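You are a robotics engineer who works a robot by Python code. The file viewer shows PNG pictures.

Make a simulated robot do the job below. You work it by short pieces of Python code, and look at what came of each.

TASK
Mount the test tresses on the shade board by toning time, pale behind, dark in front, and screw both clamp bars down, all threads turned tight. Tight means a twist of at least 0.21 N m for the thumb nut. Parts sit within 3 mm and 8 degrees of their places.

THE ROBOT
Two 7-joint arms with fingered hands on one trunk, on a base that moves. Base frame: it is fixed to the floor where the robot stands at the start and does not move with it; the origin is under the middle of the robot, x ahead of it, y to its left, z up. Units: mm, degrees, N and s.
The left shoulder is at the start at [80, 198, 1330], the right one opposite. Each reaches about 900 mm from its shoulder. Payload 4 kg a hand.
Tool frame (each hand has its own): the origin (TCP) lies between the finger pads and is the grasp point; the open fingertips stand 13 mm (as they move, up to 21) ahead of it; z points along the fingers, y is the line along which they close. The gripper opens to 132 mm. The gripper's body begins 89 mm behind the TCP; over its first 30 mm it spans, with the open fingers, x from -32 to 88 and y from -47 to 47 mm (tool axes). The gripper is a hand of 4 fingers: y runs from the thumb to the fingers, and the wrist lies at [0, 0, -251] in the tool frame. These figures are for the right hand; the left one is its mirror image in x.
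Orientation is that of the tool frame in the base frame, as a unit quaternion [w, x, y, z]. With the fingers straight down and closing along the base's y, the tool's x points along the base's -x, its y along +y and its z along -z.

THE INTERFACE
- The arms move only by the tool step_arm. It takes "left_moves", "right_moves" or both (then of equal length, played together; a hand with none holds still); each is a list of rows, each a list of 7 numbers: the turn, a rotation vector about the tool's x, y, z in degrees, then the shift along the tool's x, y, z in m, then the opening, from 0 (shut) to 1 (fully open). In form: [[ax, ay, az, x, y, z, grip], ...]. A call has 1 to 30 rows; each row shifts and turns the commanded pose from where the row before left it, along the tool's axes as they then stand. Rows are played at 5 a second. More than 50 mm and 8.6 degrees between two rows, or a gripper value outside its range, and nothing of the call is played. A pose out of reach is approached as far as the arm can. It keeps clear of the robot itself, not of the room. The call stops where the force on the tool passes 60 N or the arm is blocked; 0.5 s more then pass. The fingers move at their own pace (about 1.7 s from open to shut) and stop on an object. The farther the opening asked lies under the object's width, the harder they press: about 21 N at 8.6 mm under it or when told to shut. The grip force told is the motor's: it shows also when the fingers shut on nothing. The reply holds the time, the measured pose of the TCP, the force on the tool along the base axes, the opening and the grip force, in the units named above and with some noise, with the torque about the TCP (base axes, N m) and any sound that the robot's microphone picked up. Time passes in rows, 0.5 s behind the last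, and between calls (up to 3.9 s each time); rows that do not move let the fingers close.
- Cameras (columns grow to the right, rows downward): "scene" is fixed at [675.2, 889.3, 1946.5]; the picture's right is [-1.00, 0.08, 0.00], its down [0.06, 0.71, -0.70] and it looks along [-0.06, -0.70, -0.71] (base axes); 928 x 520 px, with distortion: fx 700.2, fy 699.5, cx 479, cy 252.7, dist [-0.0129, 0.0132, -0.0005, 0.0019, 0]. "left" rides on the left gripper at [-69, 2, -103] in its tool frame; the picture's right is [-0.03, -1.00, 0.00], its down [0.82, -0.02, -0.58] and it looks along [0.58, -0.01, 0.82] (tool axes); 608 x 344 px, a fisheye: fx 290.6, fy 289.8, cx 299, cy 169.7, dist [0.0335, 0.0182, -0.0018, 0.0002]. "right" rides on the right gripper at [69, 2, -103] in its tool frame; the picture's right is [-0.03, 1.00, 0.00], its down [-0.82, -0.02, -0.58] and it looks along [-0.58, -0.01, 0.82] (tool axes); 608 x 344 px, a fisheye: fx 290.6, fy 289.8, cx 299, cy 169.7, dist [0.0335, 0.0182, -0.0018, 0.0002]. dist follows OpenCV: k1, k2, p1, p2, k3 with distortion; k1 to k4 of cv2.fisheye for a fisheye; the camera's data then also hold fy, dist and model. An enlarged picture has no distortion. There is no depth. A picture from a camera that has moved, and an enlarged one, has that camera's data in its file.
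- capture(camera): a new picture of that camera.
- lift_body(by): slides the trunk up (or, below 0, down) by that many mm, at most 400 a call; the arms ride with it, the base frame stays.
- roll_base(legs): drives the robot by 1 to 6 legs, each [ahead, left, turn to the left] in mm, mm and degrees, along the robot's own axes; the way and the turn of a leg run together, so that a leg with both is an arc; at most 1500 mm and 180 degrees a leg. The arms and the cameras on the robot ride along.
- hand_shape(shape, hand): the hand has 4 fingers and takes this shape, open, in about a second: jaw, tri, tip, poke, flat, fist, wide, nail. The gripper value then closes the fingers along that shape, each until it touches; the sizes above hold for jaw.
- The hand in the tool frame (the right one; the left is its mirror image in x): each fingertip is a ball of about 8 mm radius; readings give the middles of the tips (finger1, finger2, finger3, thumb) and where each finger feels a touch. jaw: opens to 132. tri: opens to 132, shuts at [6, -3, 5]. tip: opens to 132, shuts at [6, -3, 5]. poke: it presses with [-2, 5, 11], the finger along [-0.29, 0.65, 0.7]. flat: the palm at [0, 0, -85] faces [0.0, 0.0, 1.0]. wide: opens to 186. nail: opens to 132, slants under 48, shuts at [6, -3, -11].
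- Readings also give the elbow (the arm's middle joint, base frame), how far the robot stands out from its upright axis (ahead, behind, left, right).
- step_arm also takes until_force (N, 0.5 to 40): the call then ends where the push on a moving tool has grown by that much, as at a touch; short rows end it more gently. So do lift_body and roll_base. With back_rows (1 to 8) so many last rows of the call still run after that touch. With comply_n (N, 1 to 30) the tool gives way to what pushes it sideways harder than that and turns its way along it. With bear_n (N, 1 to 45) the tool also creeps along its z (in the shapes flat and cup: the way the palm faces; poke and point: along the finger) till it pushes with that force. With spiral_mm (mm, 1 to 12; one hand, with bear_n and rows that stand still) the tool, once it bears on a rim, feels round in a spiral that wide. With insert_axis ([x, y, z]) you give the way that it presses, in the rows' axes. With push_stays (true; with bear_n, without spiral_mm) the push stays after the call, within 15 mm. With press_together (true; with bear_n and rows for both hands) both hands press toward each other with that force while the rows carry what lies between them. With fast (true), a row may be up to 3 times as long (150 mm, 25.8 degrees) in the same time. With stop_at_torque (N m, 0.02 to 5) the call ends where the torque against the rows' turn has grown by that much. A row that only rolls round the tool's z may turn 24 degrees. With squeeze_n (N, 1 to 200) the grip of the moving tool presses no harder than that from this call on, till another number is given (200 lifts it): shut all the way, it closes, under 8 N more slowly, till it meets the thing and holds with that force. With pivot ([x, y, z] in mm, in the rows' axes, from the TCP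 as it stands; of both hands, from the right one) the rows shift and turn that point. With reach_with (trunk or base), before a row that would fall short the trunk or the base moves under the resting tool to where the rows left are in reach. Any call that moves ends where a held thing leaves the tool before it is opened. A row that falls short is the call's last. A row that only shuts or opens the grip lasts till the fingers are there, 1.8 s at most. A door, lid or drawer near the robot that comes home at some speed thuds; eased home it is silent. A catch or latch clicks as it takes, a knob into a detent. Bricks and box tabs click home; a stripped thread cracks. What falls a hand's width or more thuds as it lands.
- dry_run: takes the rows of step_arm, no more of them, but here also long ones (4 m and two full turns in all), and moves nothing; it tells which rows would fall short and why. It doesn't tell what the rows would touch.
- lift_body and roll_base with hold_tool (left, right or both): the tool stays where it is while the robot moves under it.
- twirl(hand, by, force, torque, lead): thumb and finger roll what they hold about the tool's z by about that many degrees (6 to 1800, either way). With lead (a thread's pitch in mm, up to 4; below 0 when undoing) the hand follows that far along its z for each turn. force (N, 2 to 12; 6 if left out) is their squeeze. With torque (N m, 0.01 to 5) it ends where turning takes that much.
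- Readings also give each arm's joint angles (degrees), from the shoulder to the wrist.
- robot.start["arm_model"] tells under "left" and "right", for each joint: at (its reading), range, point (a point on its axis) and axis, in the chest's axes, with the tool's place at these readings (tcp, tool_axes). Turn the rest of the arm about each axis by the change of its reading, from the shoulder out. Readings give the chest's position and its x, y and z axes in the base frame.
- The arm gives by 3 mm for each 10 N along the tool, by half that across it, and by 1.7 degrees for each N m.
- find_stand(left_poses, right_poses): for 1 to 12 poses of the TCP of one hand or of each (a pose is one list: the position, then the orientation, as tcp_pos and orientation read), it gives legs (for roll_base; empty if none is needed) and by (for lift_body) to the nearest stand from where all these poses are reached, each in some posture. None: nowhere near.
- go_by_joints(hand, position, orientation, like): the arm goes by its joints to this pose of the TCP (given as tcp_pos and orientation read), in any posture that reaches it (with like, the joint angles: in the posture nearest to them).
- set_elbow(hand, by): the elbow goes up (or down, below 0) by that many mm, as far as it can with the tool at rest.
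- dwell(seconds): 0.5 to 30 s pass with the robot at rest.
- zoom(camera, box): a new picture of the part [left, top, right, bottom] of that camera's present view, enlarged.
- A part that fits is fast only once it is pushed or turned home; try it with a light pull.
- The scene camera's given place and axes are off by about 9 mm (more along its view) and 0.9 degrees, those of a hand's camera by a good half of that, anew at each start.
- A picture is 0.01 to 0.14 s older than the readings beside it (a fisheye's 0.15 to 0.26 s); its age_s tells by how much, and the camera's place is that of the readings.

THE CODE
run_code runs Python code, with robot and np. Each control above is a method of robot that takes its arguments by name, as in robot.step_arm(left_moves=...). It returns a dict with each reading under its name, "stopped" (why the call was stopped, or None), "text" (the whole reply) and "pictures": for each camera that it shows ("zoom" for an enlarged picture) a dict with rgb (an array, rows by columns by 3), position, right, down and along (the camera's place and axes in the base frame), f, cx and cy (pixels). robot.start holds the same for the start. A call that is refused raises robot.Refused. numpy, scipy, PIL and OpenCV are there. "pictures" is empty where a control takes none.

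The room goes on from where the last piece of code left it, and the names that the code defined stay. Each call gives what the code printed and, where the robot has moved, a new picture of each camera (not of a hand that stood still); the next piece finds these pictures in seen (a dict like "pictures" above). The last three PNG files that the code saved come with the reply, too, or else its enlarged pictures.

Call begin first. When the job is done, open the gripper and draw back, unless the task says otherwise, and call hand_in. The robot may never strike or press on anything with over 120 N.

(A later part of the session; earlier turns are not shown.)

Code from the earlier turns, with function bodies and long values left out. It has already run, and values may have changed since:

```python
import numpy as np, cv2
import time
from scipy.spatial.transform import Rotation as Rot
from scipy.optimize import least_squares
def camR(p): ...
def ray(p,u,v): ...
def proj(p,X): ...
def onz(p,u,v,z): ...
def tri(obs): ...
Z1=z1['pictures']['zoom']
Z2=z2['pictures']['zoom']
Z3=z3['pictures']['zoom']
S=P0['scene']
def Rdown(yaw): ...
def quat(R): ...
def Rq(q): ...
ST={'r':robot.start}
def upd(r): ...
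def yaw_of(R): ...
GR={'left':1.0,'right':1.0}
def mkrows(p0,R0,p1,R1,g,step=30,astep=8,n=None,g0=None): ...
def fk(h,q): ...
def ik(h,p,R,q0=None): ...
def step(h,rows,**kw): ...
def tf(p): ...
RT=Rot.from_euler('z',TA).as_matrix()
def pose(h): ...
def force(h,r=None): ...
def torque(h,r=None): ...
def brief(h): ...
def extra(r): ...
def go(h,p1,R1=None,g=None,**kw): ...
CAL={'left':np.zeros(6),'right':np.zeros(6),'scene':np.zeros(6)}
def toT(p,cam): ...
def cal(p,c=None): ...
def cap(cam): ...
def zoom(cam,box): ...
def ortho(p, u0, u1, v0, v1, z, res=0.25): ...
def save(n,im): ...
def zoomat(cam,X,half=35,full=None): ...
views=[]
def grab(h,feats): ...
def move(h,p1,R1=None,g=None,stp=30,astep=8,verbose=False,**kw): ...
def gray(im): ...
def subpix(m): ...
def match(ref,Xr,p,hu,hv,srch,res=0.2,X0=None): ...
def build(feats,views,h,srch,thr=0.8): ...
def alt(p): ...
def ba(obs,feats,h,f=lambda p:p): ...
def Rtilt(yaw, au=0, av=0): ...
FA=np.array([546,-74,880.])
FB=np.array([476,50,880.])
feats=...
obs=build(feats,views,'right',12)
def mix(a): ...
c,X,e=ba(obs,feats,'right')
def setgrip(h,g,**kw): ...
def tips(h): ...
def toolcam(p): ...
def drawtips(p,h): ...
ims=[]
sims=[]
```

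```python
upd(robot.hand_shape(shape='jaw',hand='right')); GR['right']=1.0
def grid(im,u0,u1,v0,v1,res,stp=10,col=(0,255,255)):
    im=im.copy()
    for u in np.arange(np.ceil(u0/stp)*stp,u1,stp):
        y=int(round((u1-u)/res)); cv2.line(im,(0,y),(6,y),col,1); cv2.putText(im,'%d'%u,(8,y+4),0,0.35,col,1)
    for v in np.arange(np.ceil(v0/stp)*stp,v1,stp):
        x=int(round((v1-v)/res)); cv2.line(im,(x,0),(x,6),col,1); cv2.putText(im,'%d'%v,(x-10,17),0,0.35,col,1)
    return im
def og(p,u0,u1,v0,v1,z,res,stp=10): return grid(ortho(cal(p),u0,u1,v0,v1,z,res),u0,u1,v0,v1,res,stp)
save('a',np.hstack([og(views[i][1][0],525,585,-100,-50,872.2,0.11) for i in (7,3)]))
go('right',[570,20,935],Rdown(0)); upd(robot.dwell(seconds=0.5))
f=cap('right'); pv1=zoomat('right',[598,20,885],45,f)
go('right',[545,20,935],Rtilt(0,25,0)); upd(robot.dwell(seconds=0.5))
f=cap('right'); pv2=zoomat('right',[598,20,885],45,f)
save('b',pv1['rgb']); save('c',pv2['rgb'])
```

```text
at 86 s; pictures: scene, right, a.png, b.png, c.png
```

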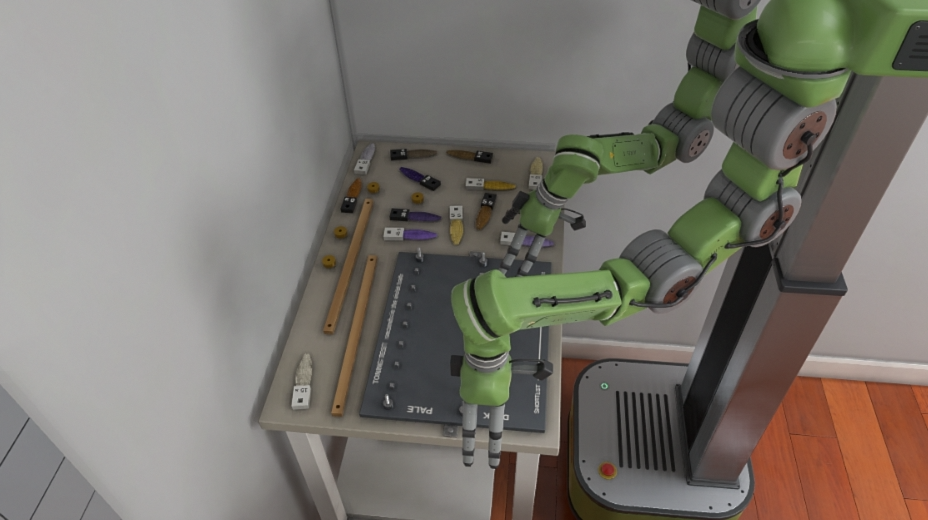

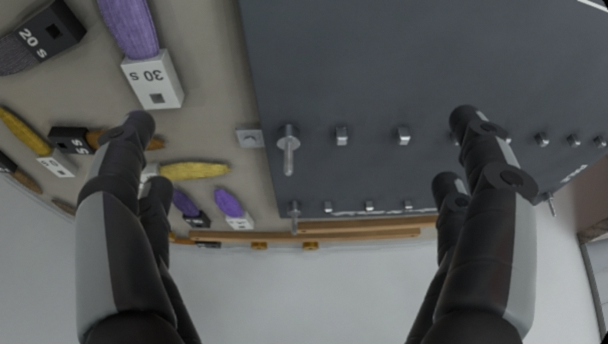

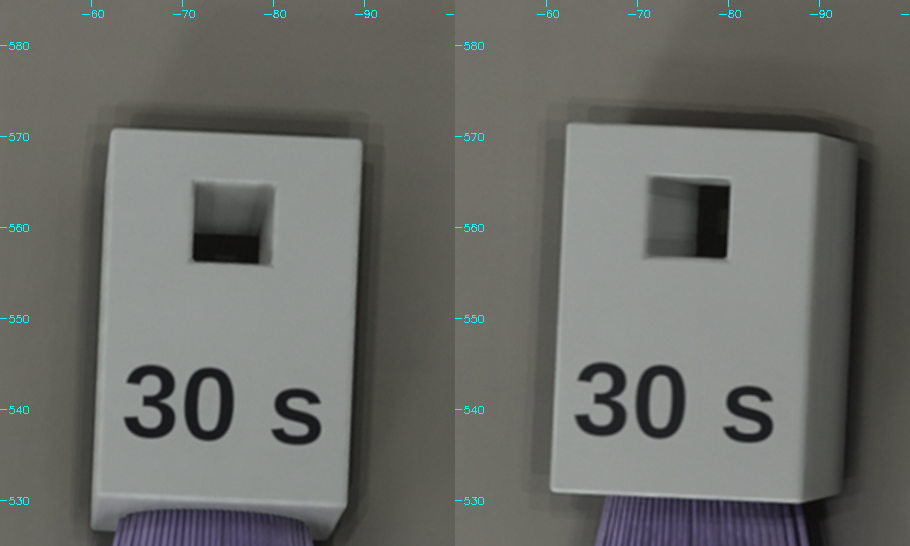

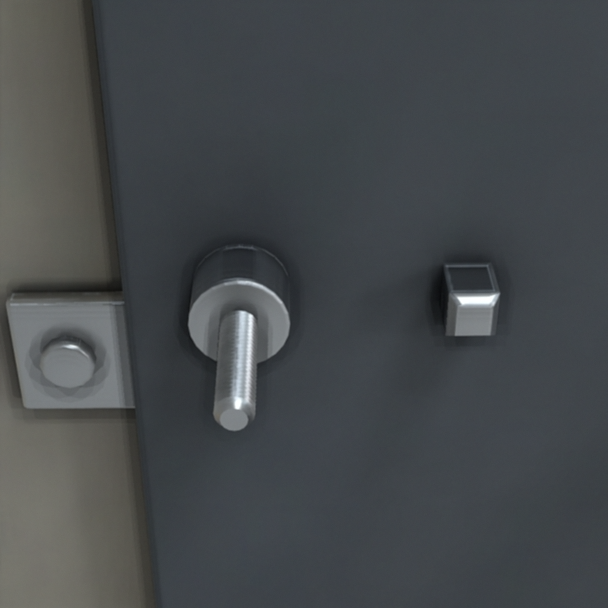

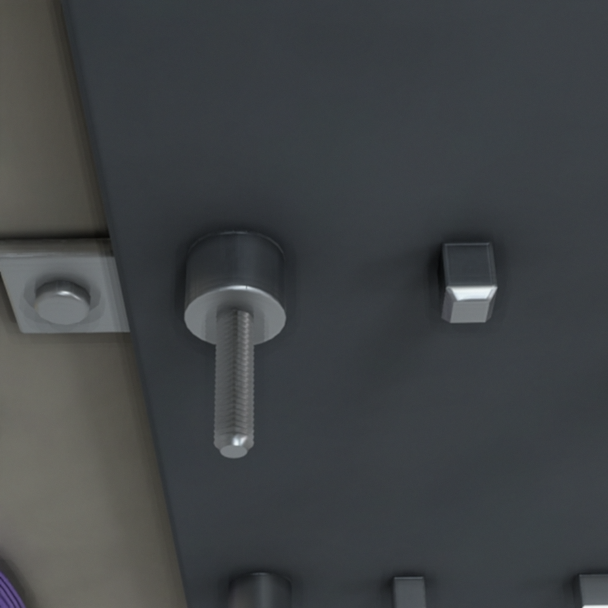

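```python
A=cal(pv1);B=cal(pv2)
print('peg base front',tri([(A,468,264),(B,467,243)]),onz(A,444,264,872.4),onz(A,492,263,872.4))
print('peg top',tri([(A,472,321),(B,468,311)]))
print('peg shoulder',tri([(A,473,293),(B,470,287)]))
print('collar top',tri([(A,239,322),(B,235,316)]))
print('collar bottom front',tri([(A,240,245),(B,236,231)]))
print('stud top',tri([(A,234,420),(B,234,451)]))
for z in (880,882,884): print(z,onz(A,456,307,z),onz(A,491,306,z),onz(A,455,336,z),onz(A,491,335,z),onz(B,452,301,z),onz(B,486,321,z))
print(onz(A,189,320,884),onz(A,290,322,884),onz(A,213,410,905),onz(A,256,410,905))
go('right',[530,100,940],Rdown(0),g=0.25)
go('right',[530,100,897],Rdown(0))
r=move('right',[530,100,878],stp=2,until_force=2,verbose=True)
upd(robot.dwell(seconds=0.5)); brief('right'); p=cap('right'); print(p['position'],tips('right'))
go('right',[530,100,930])
```

```text
peg base front (array([598.6 ,  46.72, 871.63]), [0.43, 0.43]) [598.06  43.11 872.4 ] [598.03  50.91 872.4 ]
peg top (array([603.08,  46.42, 881.67]), [0.37, 0.37])
peg shoulder (array([598.78,  46.44, 880.16]), [0.39, 0.39])
collar top (array([602.15,   9.49, 882.17]), [0.33, 0.33])
collar bottom front (array([594.37,   9.85, 871.41]), [0.16, 0.16])
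stud top (array([602.67,   9.45, 906.33]), [0.31, 0.31])
880 [601.48  44.35 880.  ] [601.41  49.91 880.  ] [607.09  44.56 880.  ] [607.01  50.37 880.  ] [602.55  43.6  880.  ] [608.31  49.64 880.  ]
882 [600.17  44.02 882.  ] [600.1  49.5 882. ] [605.7   44.22 882.  ] [605.63  49.96 882.  ] [599.77  43.19 882.  ] [605.44  49.13 882.  ]
884 [598.85  43.69 884.  ] [598.78  49.1  884.  ] [604.32  43.89 884.  ] [604.25  49.56 884.  ] [597.    42.78 884.  ] [602.57  48.62 884.  ]
[600.39   2.13 884.  ] [601.11  17.9  884.  ] [601.86   6.77 905.  ] [601.99  12.88 905.  ]
right p [530.6   99.82 885.8 ] yaw 0.2 z [-0.0, 0.004, -1.0] F [-0.4 -0.1  0.7] T [-0.01 -0.01  0.  ] gap 32.7 gf 0.1 stop stopped in row 7 (right hand): the force on the tool changed by as much as was asked; the commanded pose now lies on the row's line, as far along as the tool got
   > stopped in row 7 (right hand): the force on the tool changed by as much as was asked; the commanded pose now lies on the row's line, as far along as the tool got
right p [530.32  99.67 885.9 ] yaw 0.2 z [-0.0, 0.004, -1.0] F [-0.7  0.3  0.2] T [0.03 0.02 0.  ] gap 32.7 gf 0.0 stop None
[459.71  99.42 990.  ] [[ 18.3  24.4   5.4]
 [-17.6  24.2   4.6]
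 [-17.8 -23.5   5.1]
 [ 17.3 -25.3   5.5]]
at 92 s; pictures: scene, right
```

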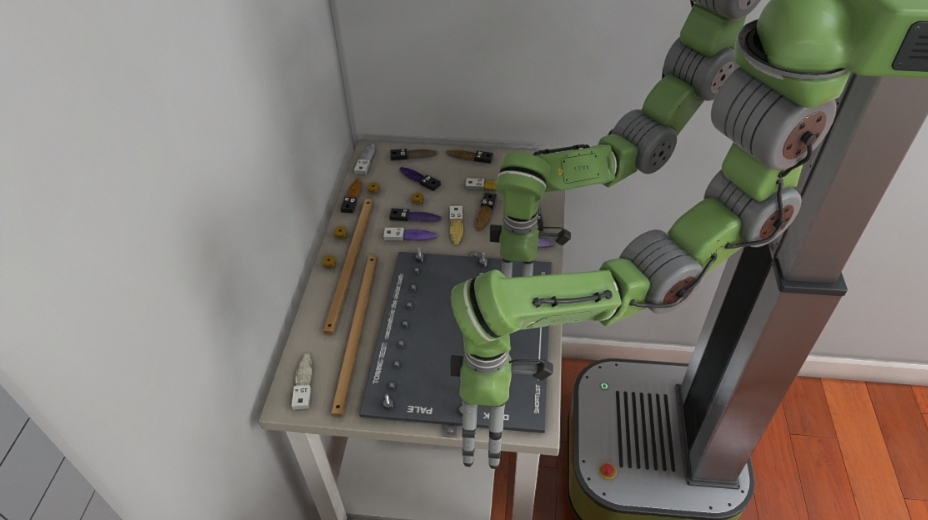

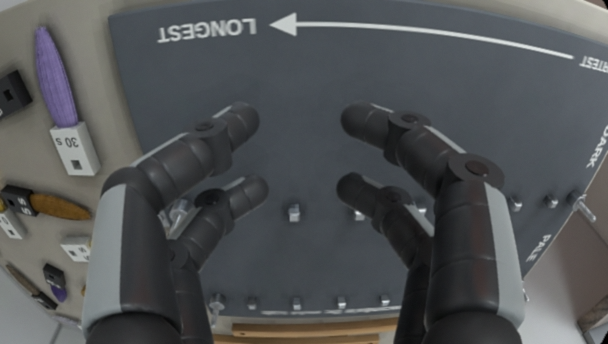

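```python
from scipy.ndimage import map_coordinates, gaussian_filter
from scipy.optimize import minimize
ZB=872.2; ZT=860.2
def grads(p,sig):
    key=('g',sig)
    if key not in p:
        im=np.log(p['rgb'].astype(np.float32)+25).mean(2) if not p.get('color') else None
        p[key]=(gaussian_filter(im,sig,order=(0,1)),gaussian_filter(im,sig,order=(1,0)))
    return p[key]
def seg(a,b,d=1.0,m=0.6):
    a=np.array(a,float);b=np.array(b,float);L=np.linalg.norm(b-a);t=(b-a)/L
    s=np.linspace(m,L-m,max(2,int(L/d))); return np.c_[a+s[:,None]*t,np.tile(t,(len(s),1))]
def rect(x0,x1,y0,y1,z,d=1.0):
    c=[(x0,y0,z),(x1,y0,z),(x1,y1,z),(x0,y1,z)]
    return np.vstack([seg(c[i],c[(i+1)%4],d) for i in range(4)])
def sides(x0,x1,y0,y1,z0,z1,c,d=1.0,skipfront=False):
    out=[]; cs=[(x0,y0),(x1,y0),(x1,y1),(x0,y1)]; vis=[c[1]<y0,c[0]>x1,c[1]>y1,c[0]<x0]
    for i in range(4):
        if vis[i] and not(skipfront and i==3): out.append(seg((*cs[i],z0),(*cs[(i+1)%4],z0),d))
        if vis[i] or vis[i-1]: out.append(seg((*cs[i],z0),(*cs[i],z1),d))
    return np.vstack(out) if out else np.zeros((0,6))
def circ(r,z,c=None,n=40,x=0,y=0,back=False):
    a=np.linspace(0,2*np.pi,n,endpoint=False)
    P=np.c_[x+r*np.cos(a),y+r*np.sin(a),np.full(n,z),-np.sin(a),np.cos(a),np.zeros(n)]
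    if c is not None:
        v=(c[0]-P[:,0])*np.cos(a)+(c[1]-P[:,1])*np.sin(a)>0
        P=P[~v] if back else P[v]
    return P
def cylsil(r,z0,z1,c,d=1.0):
    D=np.hypot(c[0],c[1])
    if D<r*1.2: return np.zeros((0,6))
    a0=np.arctan2(c[1],c[0]); da=np.arccos(r/D)
    return np.vstack([seg((r*np.cos(a),r*np.sin(a),z0),(r*np.cos(a),r*np.sin(a),z1),d) for a in (a0-da,a0+da)])
TAB=dict(w=28.,l=40.,h=12.,s=9.,o=10.)
def m_tab(c,T=None):
    # origin: hole centre on the top face; +x toward the tab's back end, hair toward -x
    T=T or TAB; x1=T['o'];x0=x1-T['l'];y=T['w']/2;s=T['s']/2
    return np.vstack([rect(x0,x1,-y,y,0),rect(-s,s,-s,s,0,0.4),sides(x0,x1,-y,y,-T['h'],0,c,1.5,True)])
PEG=dict(a=8.,t=5.8,h=10.,c=1.6)
def m_peg(c,T=None):
    T=T or PEG; a=T['a']/2;t=T['t']/2; zs=T['h']-T['c']
    sh=[]; cs=[(-a,-a),(a,-a),(a,a),(-a,a)]
    for i,n in enumerate([(0,-1),(1,0),(0,1),(-1,0)]):
        mid=np.array([n[0]*a,n[1]*a,zs]); nn=np.array([n[0]*T['c'],n[1]*T['c'],a-t])
        if (c-mid)@nn>0: sh.append(seg((*cs[i],zs),(*cs[(i+1)%4],zs),0.5))
    return np.vstack([rect(-t,t,-t,t,T['h'],0.5),*sh,sides(-a,a,-a,a,0,zs,c,0.5)])
def Rz(y): return Rot.from_euler('z',y,degrees=True).as_matrix()
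def escore(p,q,M,X,R,sig,g0=0.02):
    P=M[:,:3]@R.T+X; uv=proj(q,P); t=proj(q,P+0.2*M[:,3:]@R.T)-uv; t/=np.linalg.norm(t,axis=1)[:,None]+1e-9
    gx,gy=grads(p,sig); co=[uv[:,1],uv[:,0]]
    g=np.abs(-map_coordinates(gx,co,order=1)*t[:,1]+map_coordinates(gy,co,order=1)*t[:,0])
    return np.log1p(g/(g0/sig)).mean()
def fit(p,model,X0,R0,free='xyw',rng=3,arng=0,q=None,dstep=0.6):
    q=q or cal(p); X0=np.array(X0,float)
    M=model(R0.T@(q['position']-X0))
    pxmm=q['f']/np.linalg.norm(q['position']-X0)
    s1=float(np.round(max(1.0,0.5*pxmm),1)); s2=float(np.round(max(0.8,0.2*pxmm),1))
    best=(-1,)
    for w in (np.arange(-arng,arng+.01,2) if arng else [0]):
        R=Rz(w)@R0; Ms=M[::2] if len(M)>150 else M
        for dx in np.arange(-rng,rng+.01,dstep):
            for dy in np.arange(-rng,rng+.01,dstep):
                s=escore(p,q,Ms,X0+[dx,dy,0],R,s1)
                if s>best[0]: best=(s,dx,dy,w)
    d=dict(x=best[1],y=best[2],w=best[3],z=0,a=0,b=0)
    vd=(X0-q['position']); vd=vd/vd[2]
    def mk(x):
        e=dict(d); e.update(zip(free,x))
        return X0+[e['x'],e['y'],0]+vd*e['z'], Rz(e['w'])@R0@Rot.from_rotvec(np.radians([e['a'],e['b'],0])).as_matrix()
    x=np.array([d[k] for k in free],float)
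    for sg,sc in ((s1,1),(s2,0.4)):
        sim=np.vstack([x,x+np.diag([sc*(0.5 if k in 'xy' else 1.5) for k in free])])
        o=minimize(lambda x:-escore(p,q,M,*mk(x),sg),x,method='Nelder-Mead',options=dict(initial_simplex=sim,xatol=0.02,fatol=1e-4)); x=o.x
    X,R=mk(x); return X,R,-o.fun
def draw(p,model,X,R,im=None,q=None,col=(255,0,0)):
    q=q or cal(p); im=p['rgb'].copy() if im is None else im
    M=model(R.T@(q['position']-X))
    for u,v in proj(q,M[:,:3]@R.T+X):
        if 0<=u<im.shape[1]-1 and 0<=v<im.shape[0]-1: cv2.circle(im,(int(round(u*8)),int(round(v*8))),8,col,-1,cv2.LINE_AA,3)
    return im
def crop(p,im,X,half,size=300,q=None):
    q=q or cal(p); uv=proj(q,X)[0]; hp=half*q['f']/np.linalg.norm(q['position']-X); s=size/(2*hp)
    return cv2.warpAffine(im,np.array([[s,0,size/2-s*uv[0]],[0,s,size/2-s*uv[1]]]),(size,size),flags=cv2.INTER_LINEAR)
def sheet(ims,n=3):
    ims=list(ims)
    while len(ims)%n: ims.append(np.zeros_like(ims[0]))
    return np.vstack([np.hstack(ims[i:i+n]) for i in range(0,len(ims),n)])
def ang(R): return np.degrees(np.arctan2(R[1,0],R[0,0]))
t0=time.time(); FT=[]
for vi in (0,3,5,7,9,11,12,14,15,16,17):
    p=views[vi][1][0]; X,R,s=fit(p,m_tab,[560.5,-75.5,ZB],Rz(-2),rng=2.4); FT.append((p,X,R)); print(vi,X,'%.2f %.2f'%(ang(R),s))
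def tot(x):
    T=dict(zip('wlhso',x)); return -np.mean([escore(p,cal(p),m_tab(R.T@(cal(p)['position']-X),T),X,R,1.4) for p,X,R in FT])
for it in range(2):
    x=np.array([TAB[k] for k in 'wlhso']); o=minimize(tot,x,method='Nelder-Mead',options=dict(initial_simplex=np.vstack([x,x+np.eye(5)*0.4]),xatol=0.02,fatol=1e-4)); TAB=dict(zip('wlhso',o.x)); print(o.x,o.fun)
    FT=[(p,*fit(p,m_tab,X,R,rng=0)[:2]) for p,X,R in FT]
print(time.time()-t0)
save('a',sheet([crop(p,draw(p,m_tab,X,R),X-[10,0,0],30) for p,X,R in FT[:9]]))
FP=[]
for p in (pv1,pv2):
    X,R,s=fit(p,m_peg,[602.6,46.7,ZB],Rz(0),'xy',rng=2.4); print(X,s); FP.append((p,X,R))
save('b',sheet([crop(p,draw(p,m_peg,X,R),X+[0,0,5],10,400) for p,X,R in FP],2))
```

```text
0 [559.12 -75.53 872.2 ] -2.59 2.04
3 [561.   -75.52 872.2 ] -2.61 1.82
5 [561.25 -75.49 872.2 ] -2.62 1.73
7 [560.4  -75.55 872.2 ] -2.58 2.16
9 [561.34 -75.43 872.2 ] -2.49 1.77
11 [561.88 -74.98 872.2 ] -2.44 1.84
12 [560.8  -75.01 872.2 ] -2.59 1.98
14 [561.55 -74.57 872.2 ] -2.41 1.88
15 [561.19 -74.83 872.2 ] -2.47 1.79
16 [561.06 -75.81 872.2 ] -2.50 1.76
17 [561.85 -75.41 872.2 ] -2.54 1.83
[27.78 40.67 11.12  8.73 10.  ] -2.188188858357913
[27.78 40.69 10.93  8.68  9.98] -2.217534051389328
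5.751252174377441
[602.71  47.   872.2 ] 1.9267351020911212
[601.83  46.13 872.2 ] 1.90301853673203
at 92 s; pictures: a.png, b.png
```

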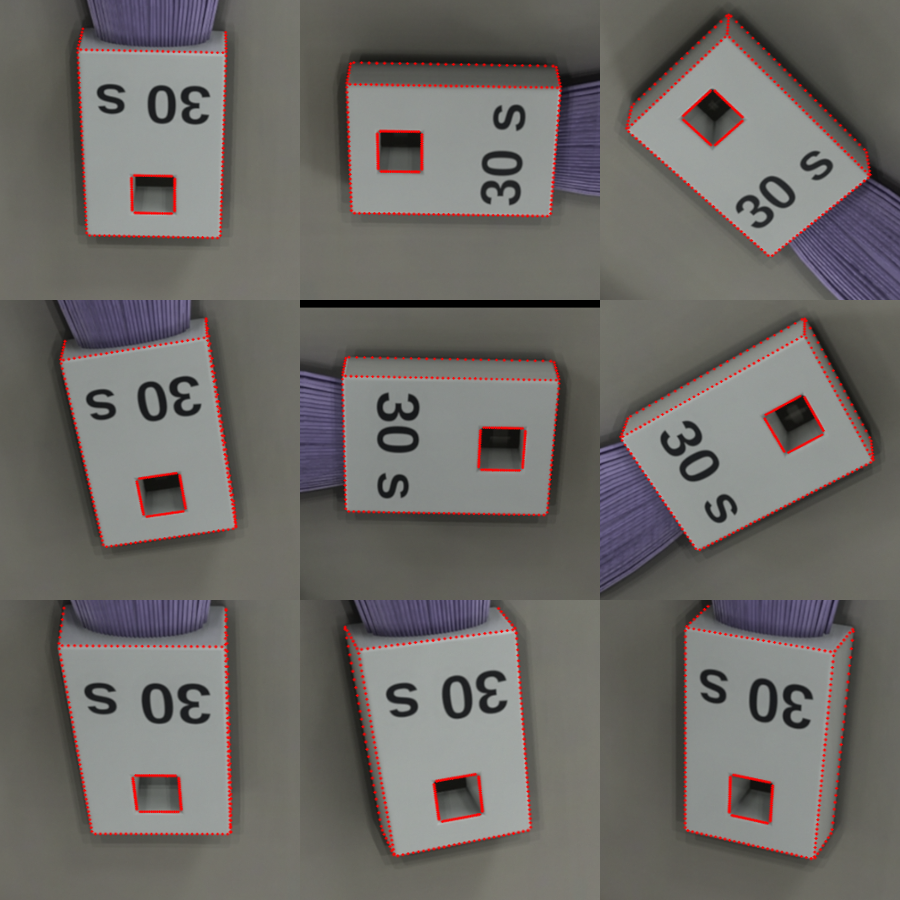

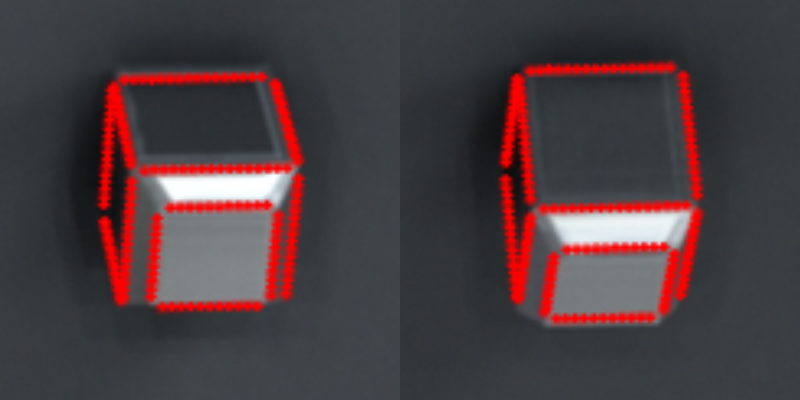

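```python
TAB=dict(w=27.8,l=40.7,h=11.,s=8.7,o=10.); ZT=ZB-11
def totp(x):
    T=dict(zip('athc',x)); return -np.mean([escore(p,cal(p),m_peg(R.T@(cal(p)['position']-X),T),X,R,1.5) for p,X,R in FP])
go('right',[560,100,935],Rdown(0),g=1.0)
PG={}
def seepegs(h,idx,show=True):
    upd(robot.dwell(seconds=0.5)); f=cap(h); out=[]
    for row,i in idx:
        X0=np.array([602.5+row*134,46.7+(6-i)*47.3,ZB])
        p=zoomat(h,X0+[0,0,5],22,f)
        X,R,s=fit(p,m_peg,X0,Rz(0),'xy',rng=4.2); print((row,i),X,'%.2f'%s); out.append((p,X,R)); PG.setdefault((row,i),[]).append(X)
    return out
FP+=seepegs('right',[(0,6),(0,5),(0,4),(1,6),(1,5),(1,4)])
go('right',[570,200,935],Rdown(0))
FP+=seepegs('right',[(0,4),(0,3),(0,2),(1,3),(1,2)])
go('right',[690,95,935],Rdown(0))
FP+=seepegs('right',[(1,6),(1,5),(1,4)])
x=np.array([PEG[k] for k in 'athc']); o=minimize(totp,x,method='Nelder-Mead',options=dict(initial_simplex=np.vstack([x,x+np.eye(4)*0.3]),xatol=0.02,fatol=1e-4)); print(o.x,o.fun)
save('a',sheet([crop(p,draw(p,m_peg,X,R),X+[0,0,5],10,200) for p,X,R in FP],4))
go('right',[660,-100,960],Rdown(90),g=0.26); upd(robot.dwell(seconds=0.5))
s=cap('scene'); t,R=pose('right'); uv=proj(s,t+[0,0,130])[0]
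z=zoom('scene',[uv[0]-80,uv[1]-85,uv[0]+80,uv[1]+85])
us=np.arange(150,-150,-0.5); zs=np.arange(340,-40,-0.5); Zg,Ug=np.meshgrid(zs,us,indexing='ij')
uv=proj(z,np.c_[t[0]+Ug.ravel(),np.full(Ug.size,t[1]+18),t[2]+Zg.ravel()]).astype(np.float32).reshape(*Ug.shape,2)
im=cv2.remap(z['rgb'],uv[...,0],uv[...,1],cv2.INTER_CUBIC)
save('b',grid(im,-40,340,-150,150,0.5,20)); print(tips('right'))
```

```text
(0, 6) [602.76  45.56 872.2 ] 1.61
(0, 5) [603.69  91.5  872.2 ] 2.19
(0, 4) [604.13 137.59 872.2 ] 1.94
(1, 6) [735.17  44.11 872.2 ] 1.57
(1, 5) [735.2   90.17 872.2 ] 1.73
(1, 4) [735.98 136.25 872.2 ] 1.70
(0, 4) [602.76 137.89 872.2 ] 1.81
(0, 3) [603.29 183.85 872.2 ] 2.06
(0, 2) [603.78 229.88 872.2 ] 1.98
(1, 3) [734.97 183.58 872.2 ] 0.98
(1, 2) [735.92 236.54 872.2 ] 0.56
(1, 6) [734.96  46.03 872.2 ] 1.71
(1, 5) [735.44  91.99 872.2 ] 2.05
(1, 4) [735.92 138.01 872.2 ] 1.92
[ 8.03  5.69 10.02  1.54] -1.668939179196589
[[ 17.5  24.4   5.2]
 [-17.7  23.7   4.9]
 [-18.9 -25.    5.3]
 [ 18.  -25.1   4.9]]
at 101 s; pictures: scene, right, a.png, b.png
```

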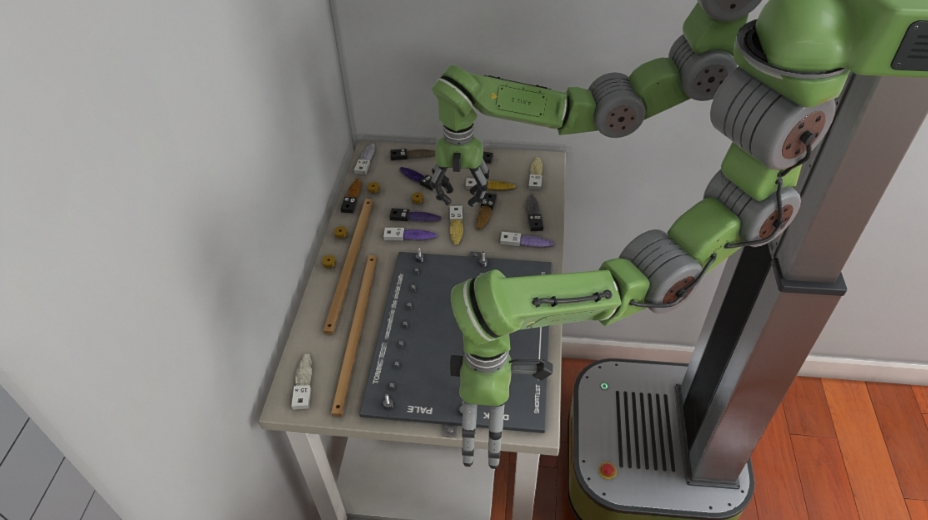

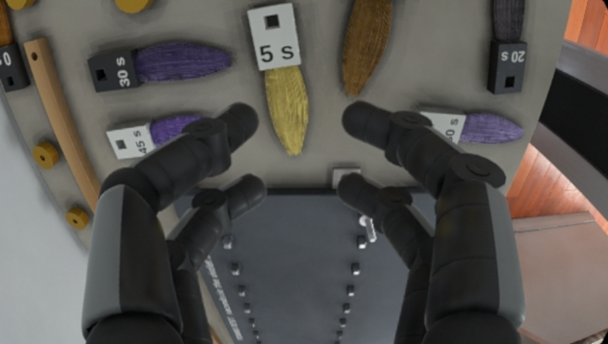

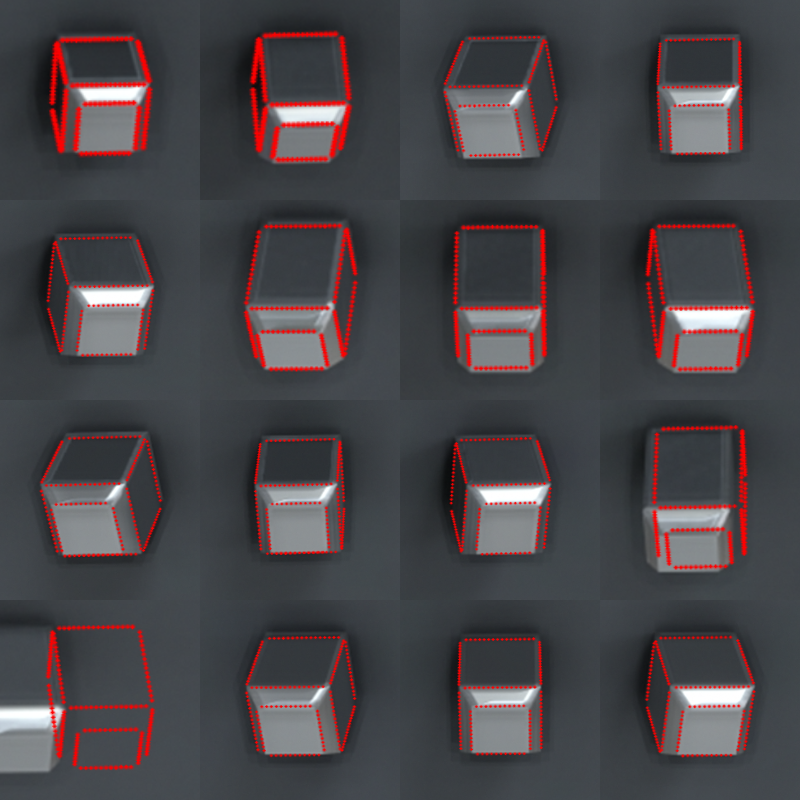

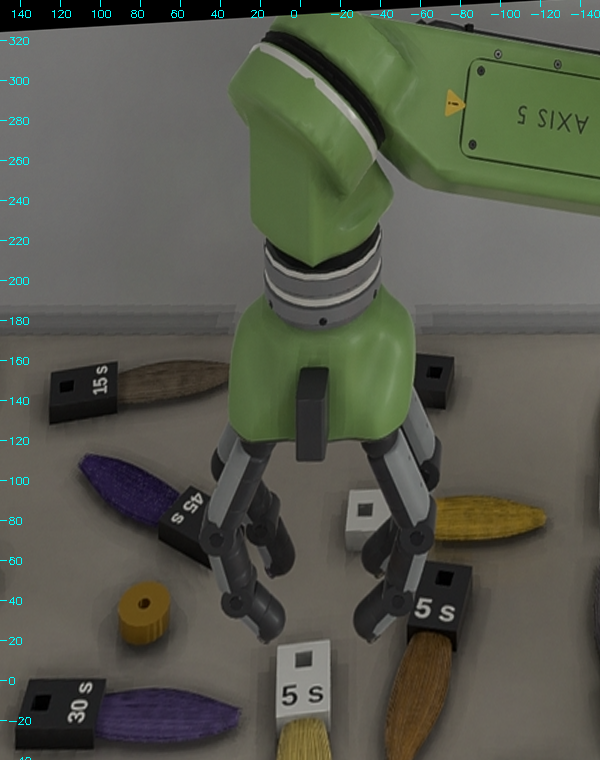

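```python
PEG=dict(a=8.,t=5.75,h=10.,c=1.55)
BO=np.array([602.6,46.2,ZB]); BY=-0.62
def peg(row,i): return BO+Rz(BY)@np.array([132.*row,46.*(6-i),0])
def stud(row,side): return BO+Rz(BY)@np.array([132.*row,-37 if side=='R' else 313.,0])
def sT(p):
    q=dict(p)
    for k in ('position','right','down','along'): q[k]=RT.T@np.array(p[k],float)
    q['cam']='scene'; return q
Z1T,Z2T,Z3T,ST0=sT(Z1),sT(Z2),sT(Z3),sT(S)
pr=[(Z2T,peg(1,0)+[0,0,10],309,369),(Z2T,peg(1,6)+[0,0,10],371,86),(Z2T,peg(0,0)+[0,0,10],493,384),(Z2T,peg(0,6)+[0,0,10],530,97),(Z2T,peg(0,3)+[0,0,10],512,230),(Z2T,peg(1,3)+[0,0,10],342,217),(Z1T,np.array([561,-75.4,ZB]),690,395),(Z1T,stud(0,'R')+[0,0,34],607,456),(Z1T,stud(1,'R')+[0,0,34],369,437)]
def f(c): return np.r_[np.concatenate([proj(cal(p,c),X)[0]-[u,v] for p,X,u,v in pr]),c[:3]/9,c[3:]/0.9]
o=least_squares(f,np.zeros(6)); CAL['scene']=o.x; print(o.x,o.fun[:-6])
TR={}
px=dict(p20=(152,140,192,52),d15=(280,85,435,84),d10=(622,96,472,81),p10=(797,197,808,101),d45=(423,196,296,141),p0=(558,192,725,208),d0=(103,282,149,179),d30=(280,305,452,324),p45=(257,378,436,388),p5=(505,292,508,425),d5=(631,245,585,368),d20=(802,349,783,239),p30=(690,395,868,420))
for n,(u,v,a,b) in px.items():
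    X=onz(cal(Z1T),u,v,ZB); Y=onz(cal(Z1T),a,b,ZT+4); TR[n]=(X,np.degrees(np.arctan2(*(X-Y)[1::-1])))
X=onz(cal(Z3T),335,441,ZB); Y=onz(cal(Z3T),352,319,ZT+4); TR['p15']=(X,np.degrees(np.arctan2(*(X-Y)[1::-1])))
ims=[]
for n,(X,w) in TR.items():
    p=Z3T if n=='p15' else Z1T
    X2,R,s=fit(p,m_tab,X,Rz(w),rng=1.8,arng=4); TR[n]=(X2,ang(R)); print(n,X2,'%.1f %.1f %.2f'%(ang(R),w,s))
    ims.append(crop(p,draw(p,m_tab,X2,R),X2-R[:,0]*10,35,180))
save('a',sheet(ims,5))
NUT={n:onz(cal(Z1T),u,v,ZT+14) for n,(u,v) in dict(n1=(199,206),n2=(363,244),n3=(77,372),n4=(34,480)).items()}; print(NUT)
print('bars',onz(cal(Z3T),432,457,ZT+9),onz(cal(Z3T),521,77,ZT+9),onz(cal(Z3T),411,247,ZT+9),onz(cal(Z1T),179,269,ZT+9))
for uv in [(559,447),(260,421),(357,141),(566,152)]: print(onz(cal(ST0),*uv,ZT))
c=cal(ST0); print('wall corner rays'); 
for uv in [(353,135),(345,90),(333,10)]: print(onz(c,*uv,ZT),onz(c,*uv,1000))
print('skirt',onz(c,570,358,0),onz(c,900,383,0))
save('b',og(ST0,400,1000,-460,440,ZT,1.0,50))
```

```text
[ 13.64  -8.2  -11.65   0.85  -0.21  -0.46] [-0.01 -0.29  0.28 -0.66 -1.08  0.18  0.1  -0.2   0.38  0.16  0.36 -0.08 -0.12 -0.   -0.32 -0.9   0.42  1.52]
p20 [ 920.82 -278.12  872.2 ] 86.3 87.2 2.05
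d15 [ 850.59 -340.79  872.2 ] 11.7 10.4 2.24
d10 [ 622.67 -349.06  872.2 ] 172.1 170.9 2.11
p10 [ 505.02 -256.7   872.2 ] 88.4 87.9 2.26
d45 [ 740.24 -238.71  872.2 ] 149.2 148.7 2.00
p0 [ 655.04 -248.17  872.2 ] 1.7 0.9 2.21
d0 [ 922.82 -142.77  872.2 ] 88.6 87.2 1.99
d30 [ 812.32 -130.8   872.2 ] -0.8 -0.2 2.12
p45 [814.56 -68.52 872.2 ] 4.2 4.2 2.13
p5 [ 677.96 -153.98  872.2 ] -82.8 -82.7 2.32
d5 [ 605.97 -202.42  872.2 ] -99.2 -100.4 2.15
d20 [ 497.27 -120.09  872.2 ] 100.0 98.1 1.75
p30 [561.74 -76.32 872.2 ] -2.5 -2.6 2.21
p15 [894.88 360.64 872.2 ] 100.0 99.4 2.19
{'n1': array([ 877.02, -213.01,  875.2 ]), 'n2': array([ 769.49, -186.39,  875.2 ]), 'n3': array([919.47, -60.86, 875.2 ]), 'n4': array([923.92,  26.48, 875.2 ])}
bars [826.87 366.09 870.2 ] [835.81  14.64 870.2 ] [883.36 192.24 870.2 ] [ 879.51 -159.67  870.2 ]
[441.16 404.36 861.2 ]
[957.18 401.1  861.2 ]
[ 955.74 -394.15  861.2 ]
[ 433.33 -393.03  861.2 ]
wall corner rays
[ 971.14 -417.85  861.2 ] [ 912.46 -236.05 1000.  ]
[1036.9  -616.59  861.2 ] [ 969.72 -409.1  1000.  ]
[ 1177.12 -1061.98   861.2 ] [1091.81 -796.91 1000.  ]
skirt [ 347.36 -394.04    0.  ] [-714.35 -387.27   -0.  ]
at 101 s; pictures: a.png, b.png
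```

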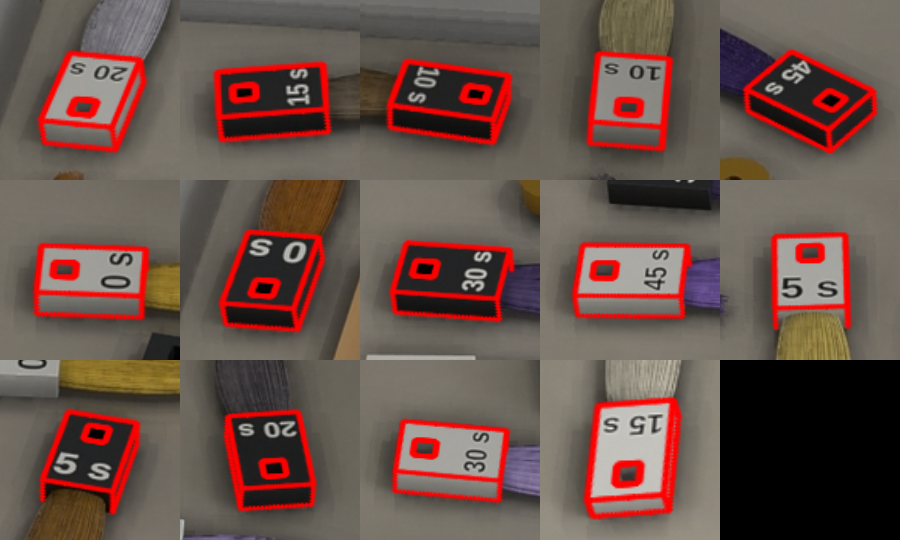

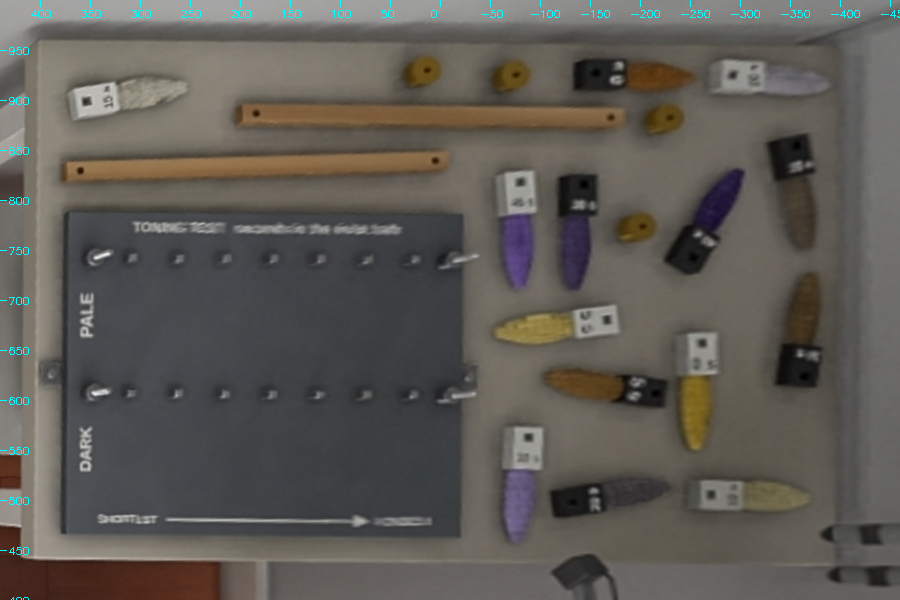

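```python
def mount(h): return np.array([69*(1 if h=='right' else -1),2,-103.])+CAL[h][:3]
def cpose(p):
    t,R=p['tool']; return cal(p)['position']-R@mount(p['cam']),R
OFF={'left':np.zeros(3),'right':np.array([-1.2,-1.7,0])}   # camera-based TCP minus TCP reading
def look(h,wait=0.5):
    if wait: upd(robot.dwell(seconds=wait))
    f=cap(h); OFF[h]=cpose(f)[0]-f['tool'][0]; return f
def gt(h,p,R=None,g=None,**kw): return go(h,np.array(p,float)-OFF[h],R,g,**kw)
def mv(h,p,R=None,g=None,**kw): return move(h,np.array(p,float)-OFF[h],R,g,**kw)
def tp(h): return pose(h)[0]+OFF[h]
def rel(h,d,g=None,stp=30,**kw):
    p,R=pose(h); return move(h,p+np.array(d,float),R,g,stp=stp,**kw)
def Y0(h): return 0 if h=='right' else 180
def seetab(h,n,f=None,rng=3.6,arng=4):
    f=f or look(h); X,w=TR[n]
    p=zoomat(h,X-Rz(w)[:,0]*10,34,f)
    X,R,s=fit(p,m_tab,X,Rz(w),rng=rng,arng=arng); TR[n]=(X,ang(R))
    print(n,X,'%.1f s=%.2f'%(ang(R),s),'off',OFF[h])
    return crop(p,draw(p,m_tab,X,R),X-R[:,0]*10,34,400)
def hover(h,n,du=-10.3,flip=0,g=0.3,z=45):
    X,w=TR[n]; c=X+Rz(w)[:,0]*du
    gt(h,[c[0],c[1],max(tp(h)[2],945)],Rdown(w+Y0(h)+flip),g)
    gt(h,[c[0],c[1],ZT+z],Rdown(w+Y0(h)+flip),g)
    return seetab(h,n)
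save('a',hover('right','d20')); brief('right'); print(ST['r']['right_joint angles'])
```

```text
d20 [ 497.51 -120.59  872.2 ] 99.7 s=1.75 off [-0.36 -2.27  0.5 ]
right p [ 500.15 -128.73  905.2 ] yaw 99.8 z [-0.001, -0.002, -1.0] F [-0.1 -0.3 -0.1] T [-0.03 -0.02  0.01] gap 40.0 gf 0.0 stop None
[-13.1, -35.4, 54.6, 85.1, 131.9, 131.7, -44.6]
at 104 s; pictures: scene, right, a.png
```

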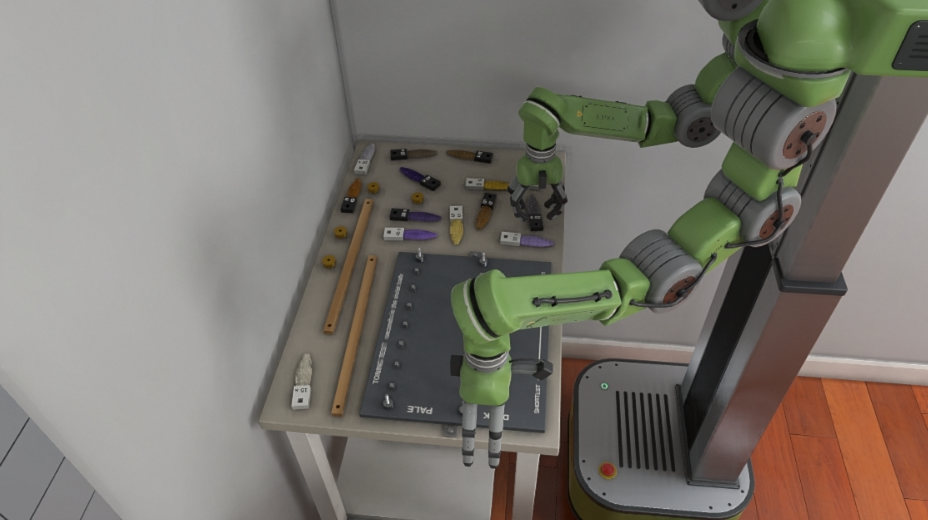

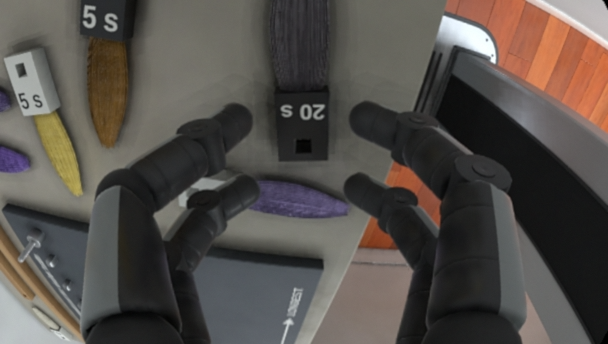

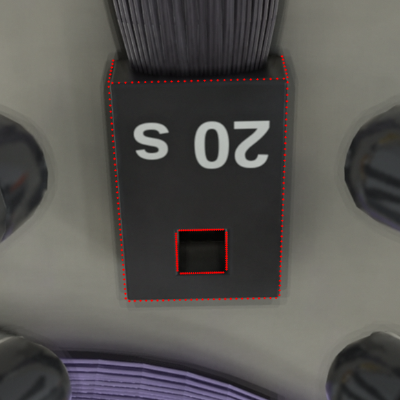

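```python
def descend(h,n,du=-10.3,flip=0):
    X,w=TR[n]; c=X+Rz(w)[:,0]*du; R=Rdown(w+Y0(h)+flip)
    gt(h,[c[0],c[1],ZT+13+7],R,stp=10)
    r=step(h,mkrows(*pose(h),pose(h)[0]+[0,0,-10],pose(h)[1],GR[h],1.5),until_force=2.5)
    print('touch',tp(h),force(h).round(1),bool(r['stopped']))
    return r
descend('right','d20')
im=seetab('right','d20',rng=1.8,arng=0)
X,w=TR['d20']; print('centre err',X-Rz(w)[:,0]*10.3-tp('right'))
save('a',im)
```

```text
touch [ 499.17 -129.8   875.4 ] [ 1.1 -0.6  2.9] True
d20 [ 497.36 -121.58  872.2 ] 100.7 s=1.66 off [-0.6  -3.25  0.3 ]
centre err [ 0.5 -0.7 -2.8]
at 107 s; pictures: scene, right, a.png
```

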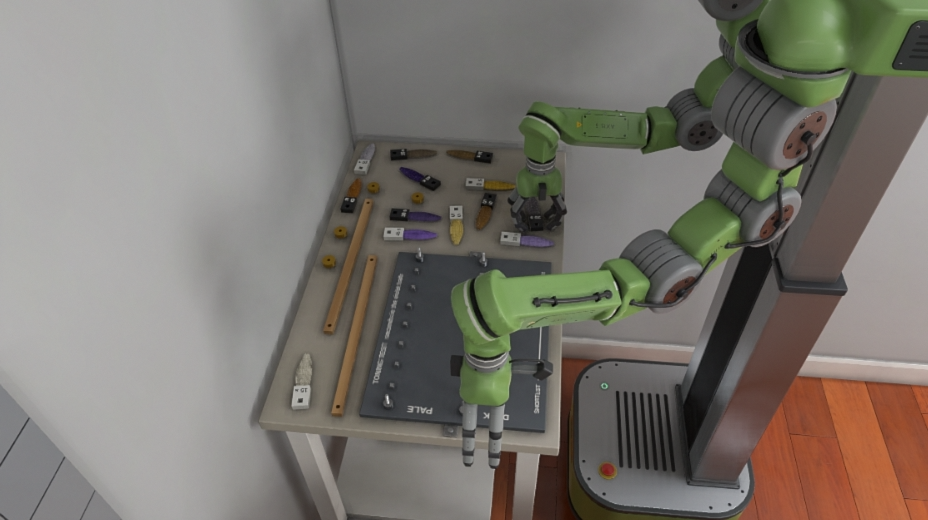

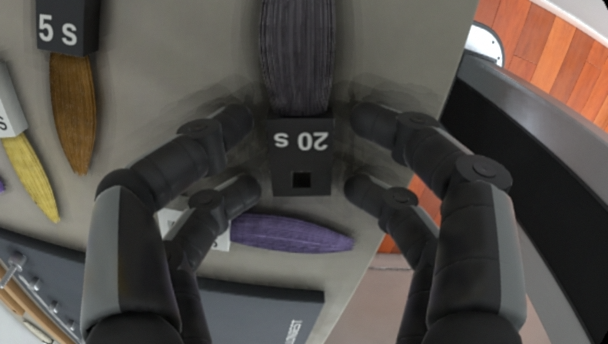

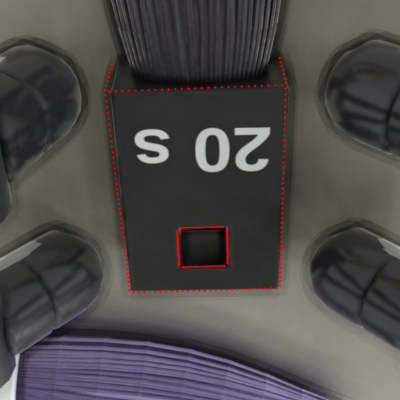

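```python
def close(h,g=0.15,sq=10):
    r=step(h,[[0,0,0,0,0,-0.0006,GR[h]],[0,0,0,0,0,0,g],[0,0,0,0,0,0,g]],squeeze_n=sq)
    print('closed',r[h+'_finger_gap'],r[h+'_gripper_force'],tips(h).tolist()); extra(r); return r
INH={}
def inhand(h,du=-10.3,flip=0,f=None,prev=False,free='xywzb'):
    # tab pose (hole centre on top face) in the tool frame
    f=f or look(h); t,R=cpose(f)
    if prev: xl,Rl=INH[h]
    else:
        Rl=Rdown(Y0(h)+flip).T; xl=Rl@np.array([-du,0,-2.8])
    X0=t+R@xl; R0=R@Rl
    p=zoomat(h,X0-R0[:,0]*10,34,f)
    X,Rr,s=fit(p,m_tab,X0,R0,free,rng=0.6 if prev else 2.4,arng=0 if prev else 2)
    INH[h]=(R.T@(X-t),R.T@Rr)
    print('inhand',INH[h][0],'rpy',Rot.from_matrix(Rdown(Y0(h)+flip)@INH[h][1]).as_euler('xyz',degrees=True),'s=%.2f'%s)
    return crop(p,draw(p,m_tab,X,Rr),X-Rr[:,0]*10,34,400)
close('right')
rel('right',[0,0,16],stp=8); rel('right',[0,0,45])
im=inhand('right'); brief('right'); save('a',im)
```

```text
closed 25.2 9.7 [[17.7, 20.2, 3.6], [-17.5, 19.6, 3.6], [-17.9, -19.4, 3.6], [18.3, -18.4, 5.3]]
   > left_mean force: [-0.08, 0.4, 0.16]
   > right_mean force: [0.44, 0.31, 1.12]
   > right_touch: [[17.6, 13.6, 4.1], [-18.3, 13.7, 4.0], [-19.0, -13.6, 4.3], [18.1, -14.3, 4.4]]
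inhand [-11.21  -0.37   2.87] rpy [ 0.   -1.71 -1.58] s=1.90
right p [ 501.08 -129.88  935.1 ] yaw 99.7 z [-0.001, -0.002, -1.0] F [0.2 0.2 0.2] T [-0.01  0.02  0.  ] gap 25.3 gf 10.2 stop None
at 111 s; pictures: scene, right, a.png
```

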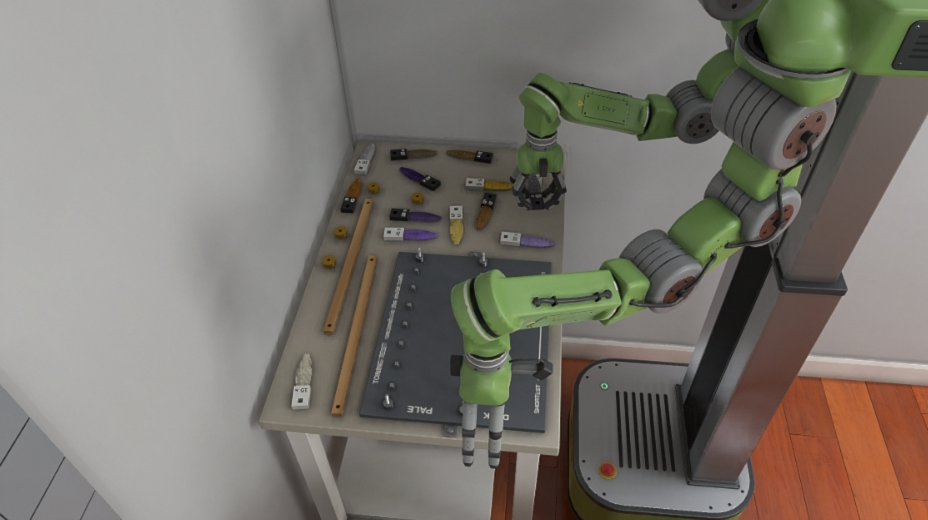

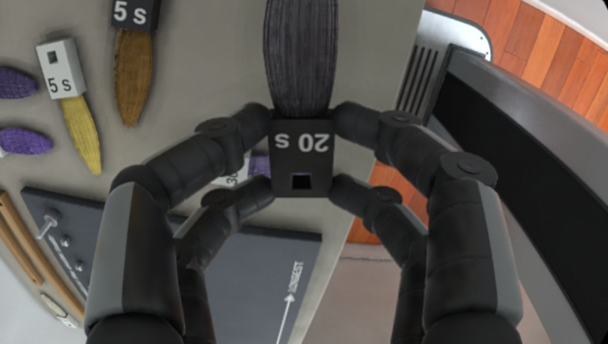

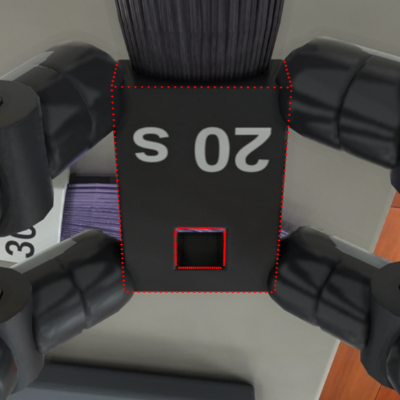

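```python
def tool_for(h,X,Rt):
    xl,Rl=INH[h]; R=Rt@Rl.T; return X-R@xl,R
def flatten(h,flip=0):
    # keep only the yaw of the tab in the hand
    xl,Rl=INH[h]; D=Rdown(Y0(h)+flip); INH[h]=(xl,D.T@Rz(ang(D@Rl)))
def boardfit(h,f,idx,rng=2.4):
    out=[];ims=[]
    for row,i in idx:
        X0=peg(row,i); p=zoomat(h,X0+[0,0,5],20,f)
        X,R,s=fit(p,m_peg,X0,Rz(BY),'xy',rng=rng); print('  peg',(row,i),X-X0,'s=%.2f'%s)
        out.append((X-X0,s)); ims.append(crop(p,draw(p,m_peg,X,R),X+[0,0,5],14,400))
    return out,ims
h='right'
im=inhand(h,free='xywz'); 
X=peg(0,4)+[0,-23,10+7+11]
t,R=tool_for(h,X,Rz(BY))
gt(h,[*tp(h)[:2],950]); gt(h,[t[0],t[1],950],R); gt(h,t,R,stp=15)
f=look(h); im=inhand(h,f=f,prev=True,free='xywz')
o,ims=boardfit(h,f,[(0,4),(0,5),(1,4),(1,5)])
brief(h); save('a',sheet([im]+ims,3))
```

```text
inhand [-10.91  -0.33   2.52] rpy [ 0.   -0.   -1.57] s=1.81
inhand [-12.07  -0.06   4.24] rpy [ 0.   -0.01 -2.38] s=1.62
  peg (0, 4) [-0.37  0.55  0.  ] s=1.92
  peg (0, 5) [-0.39  0.6   0.  ] s=1.85
  peg (1, 4) [-0.59  0.75  0.  ] s=1.66
  peg (1, 5) [-0.47  0.68  0.  ] s=1.61
right p [590.55 117.74 901.  ] yaw 0.9 z [-0.002, 0.004, -1.0] F [-0.2 -0.1 -0.4] T [-0.01  0.01 -0.01] gap 25.0 gf 10.6 stop None
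at 117 s; pictures: scene, right, a.png
```

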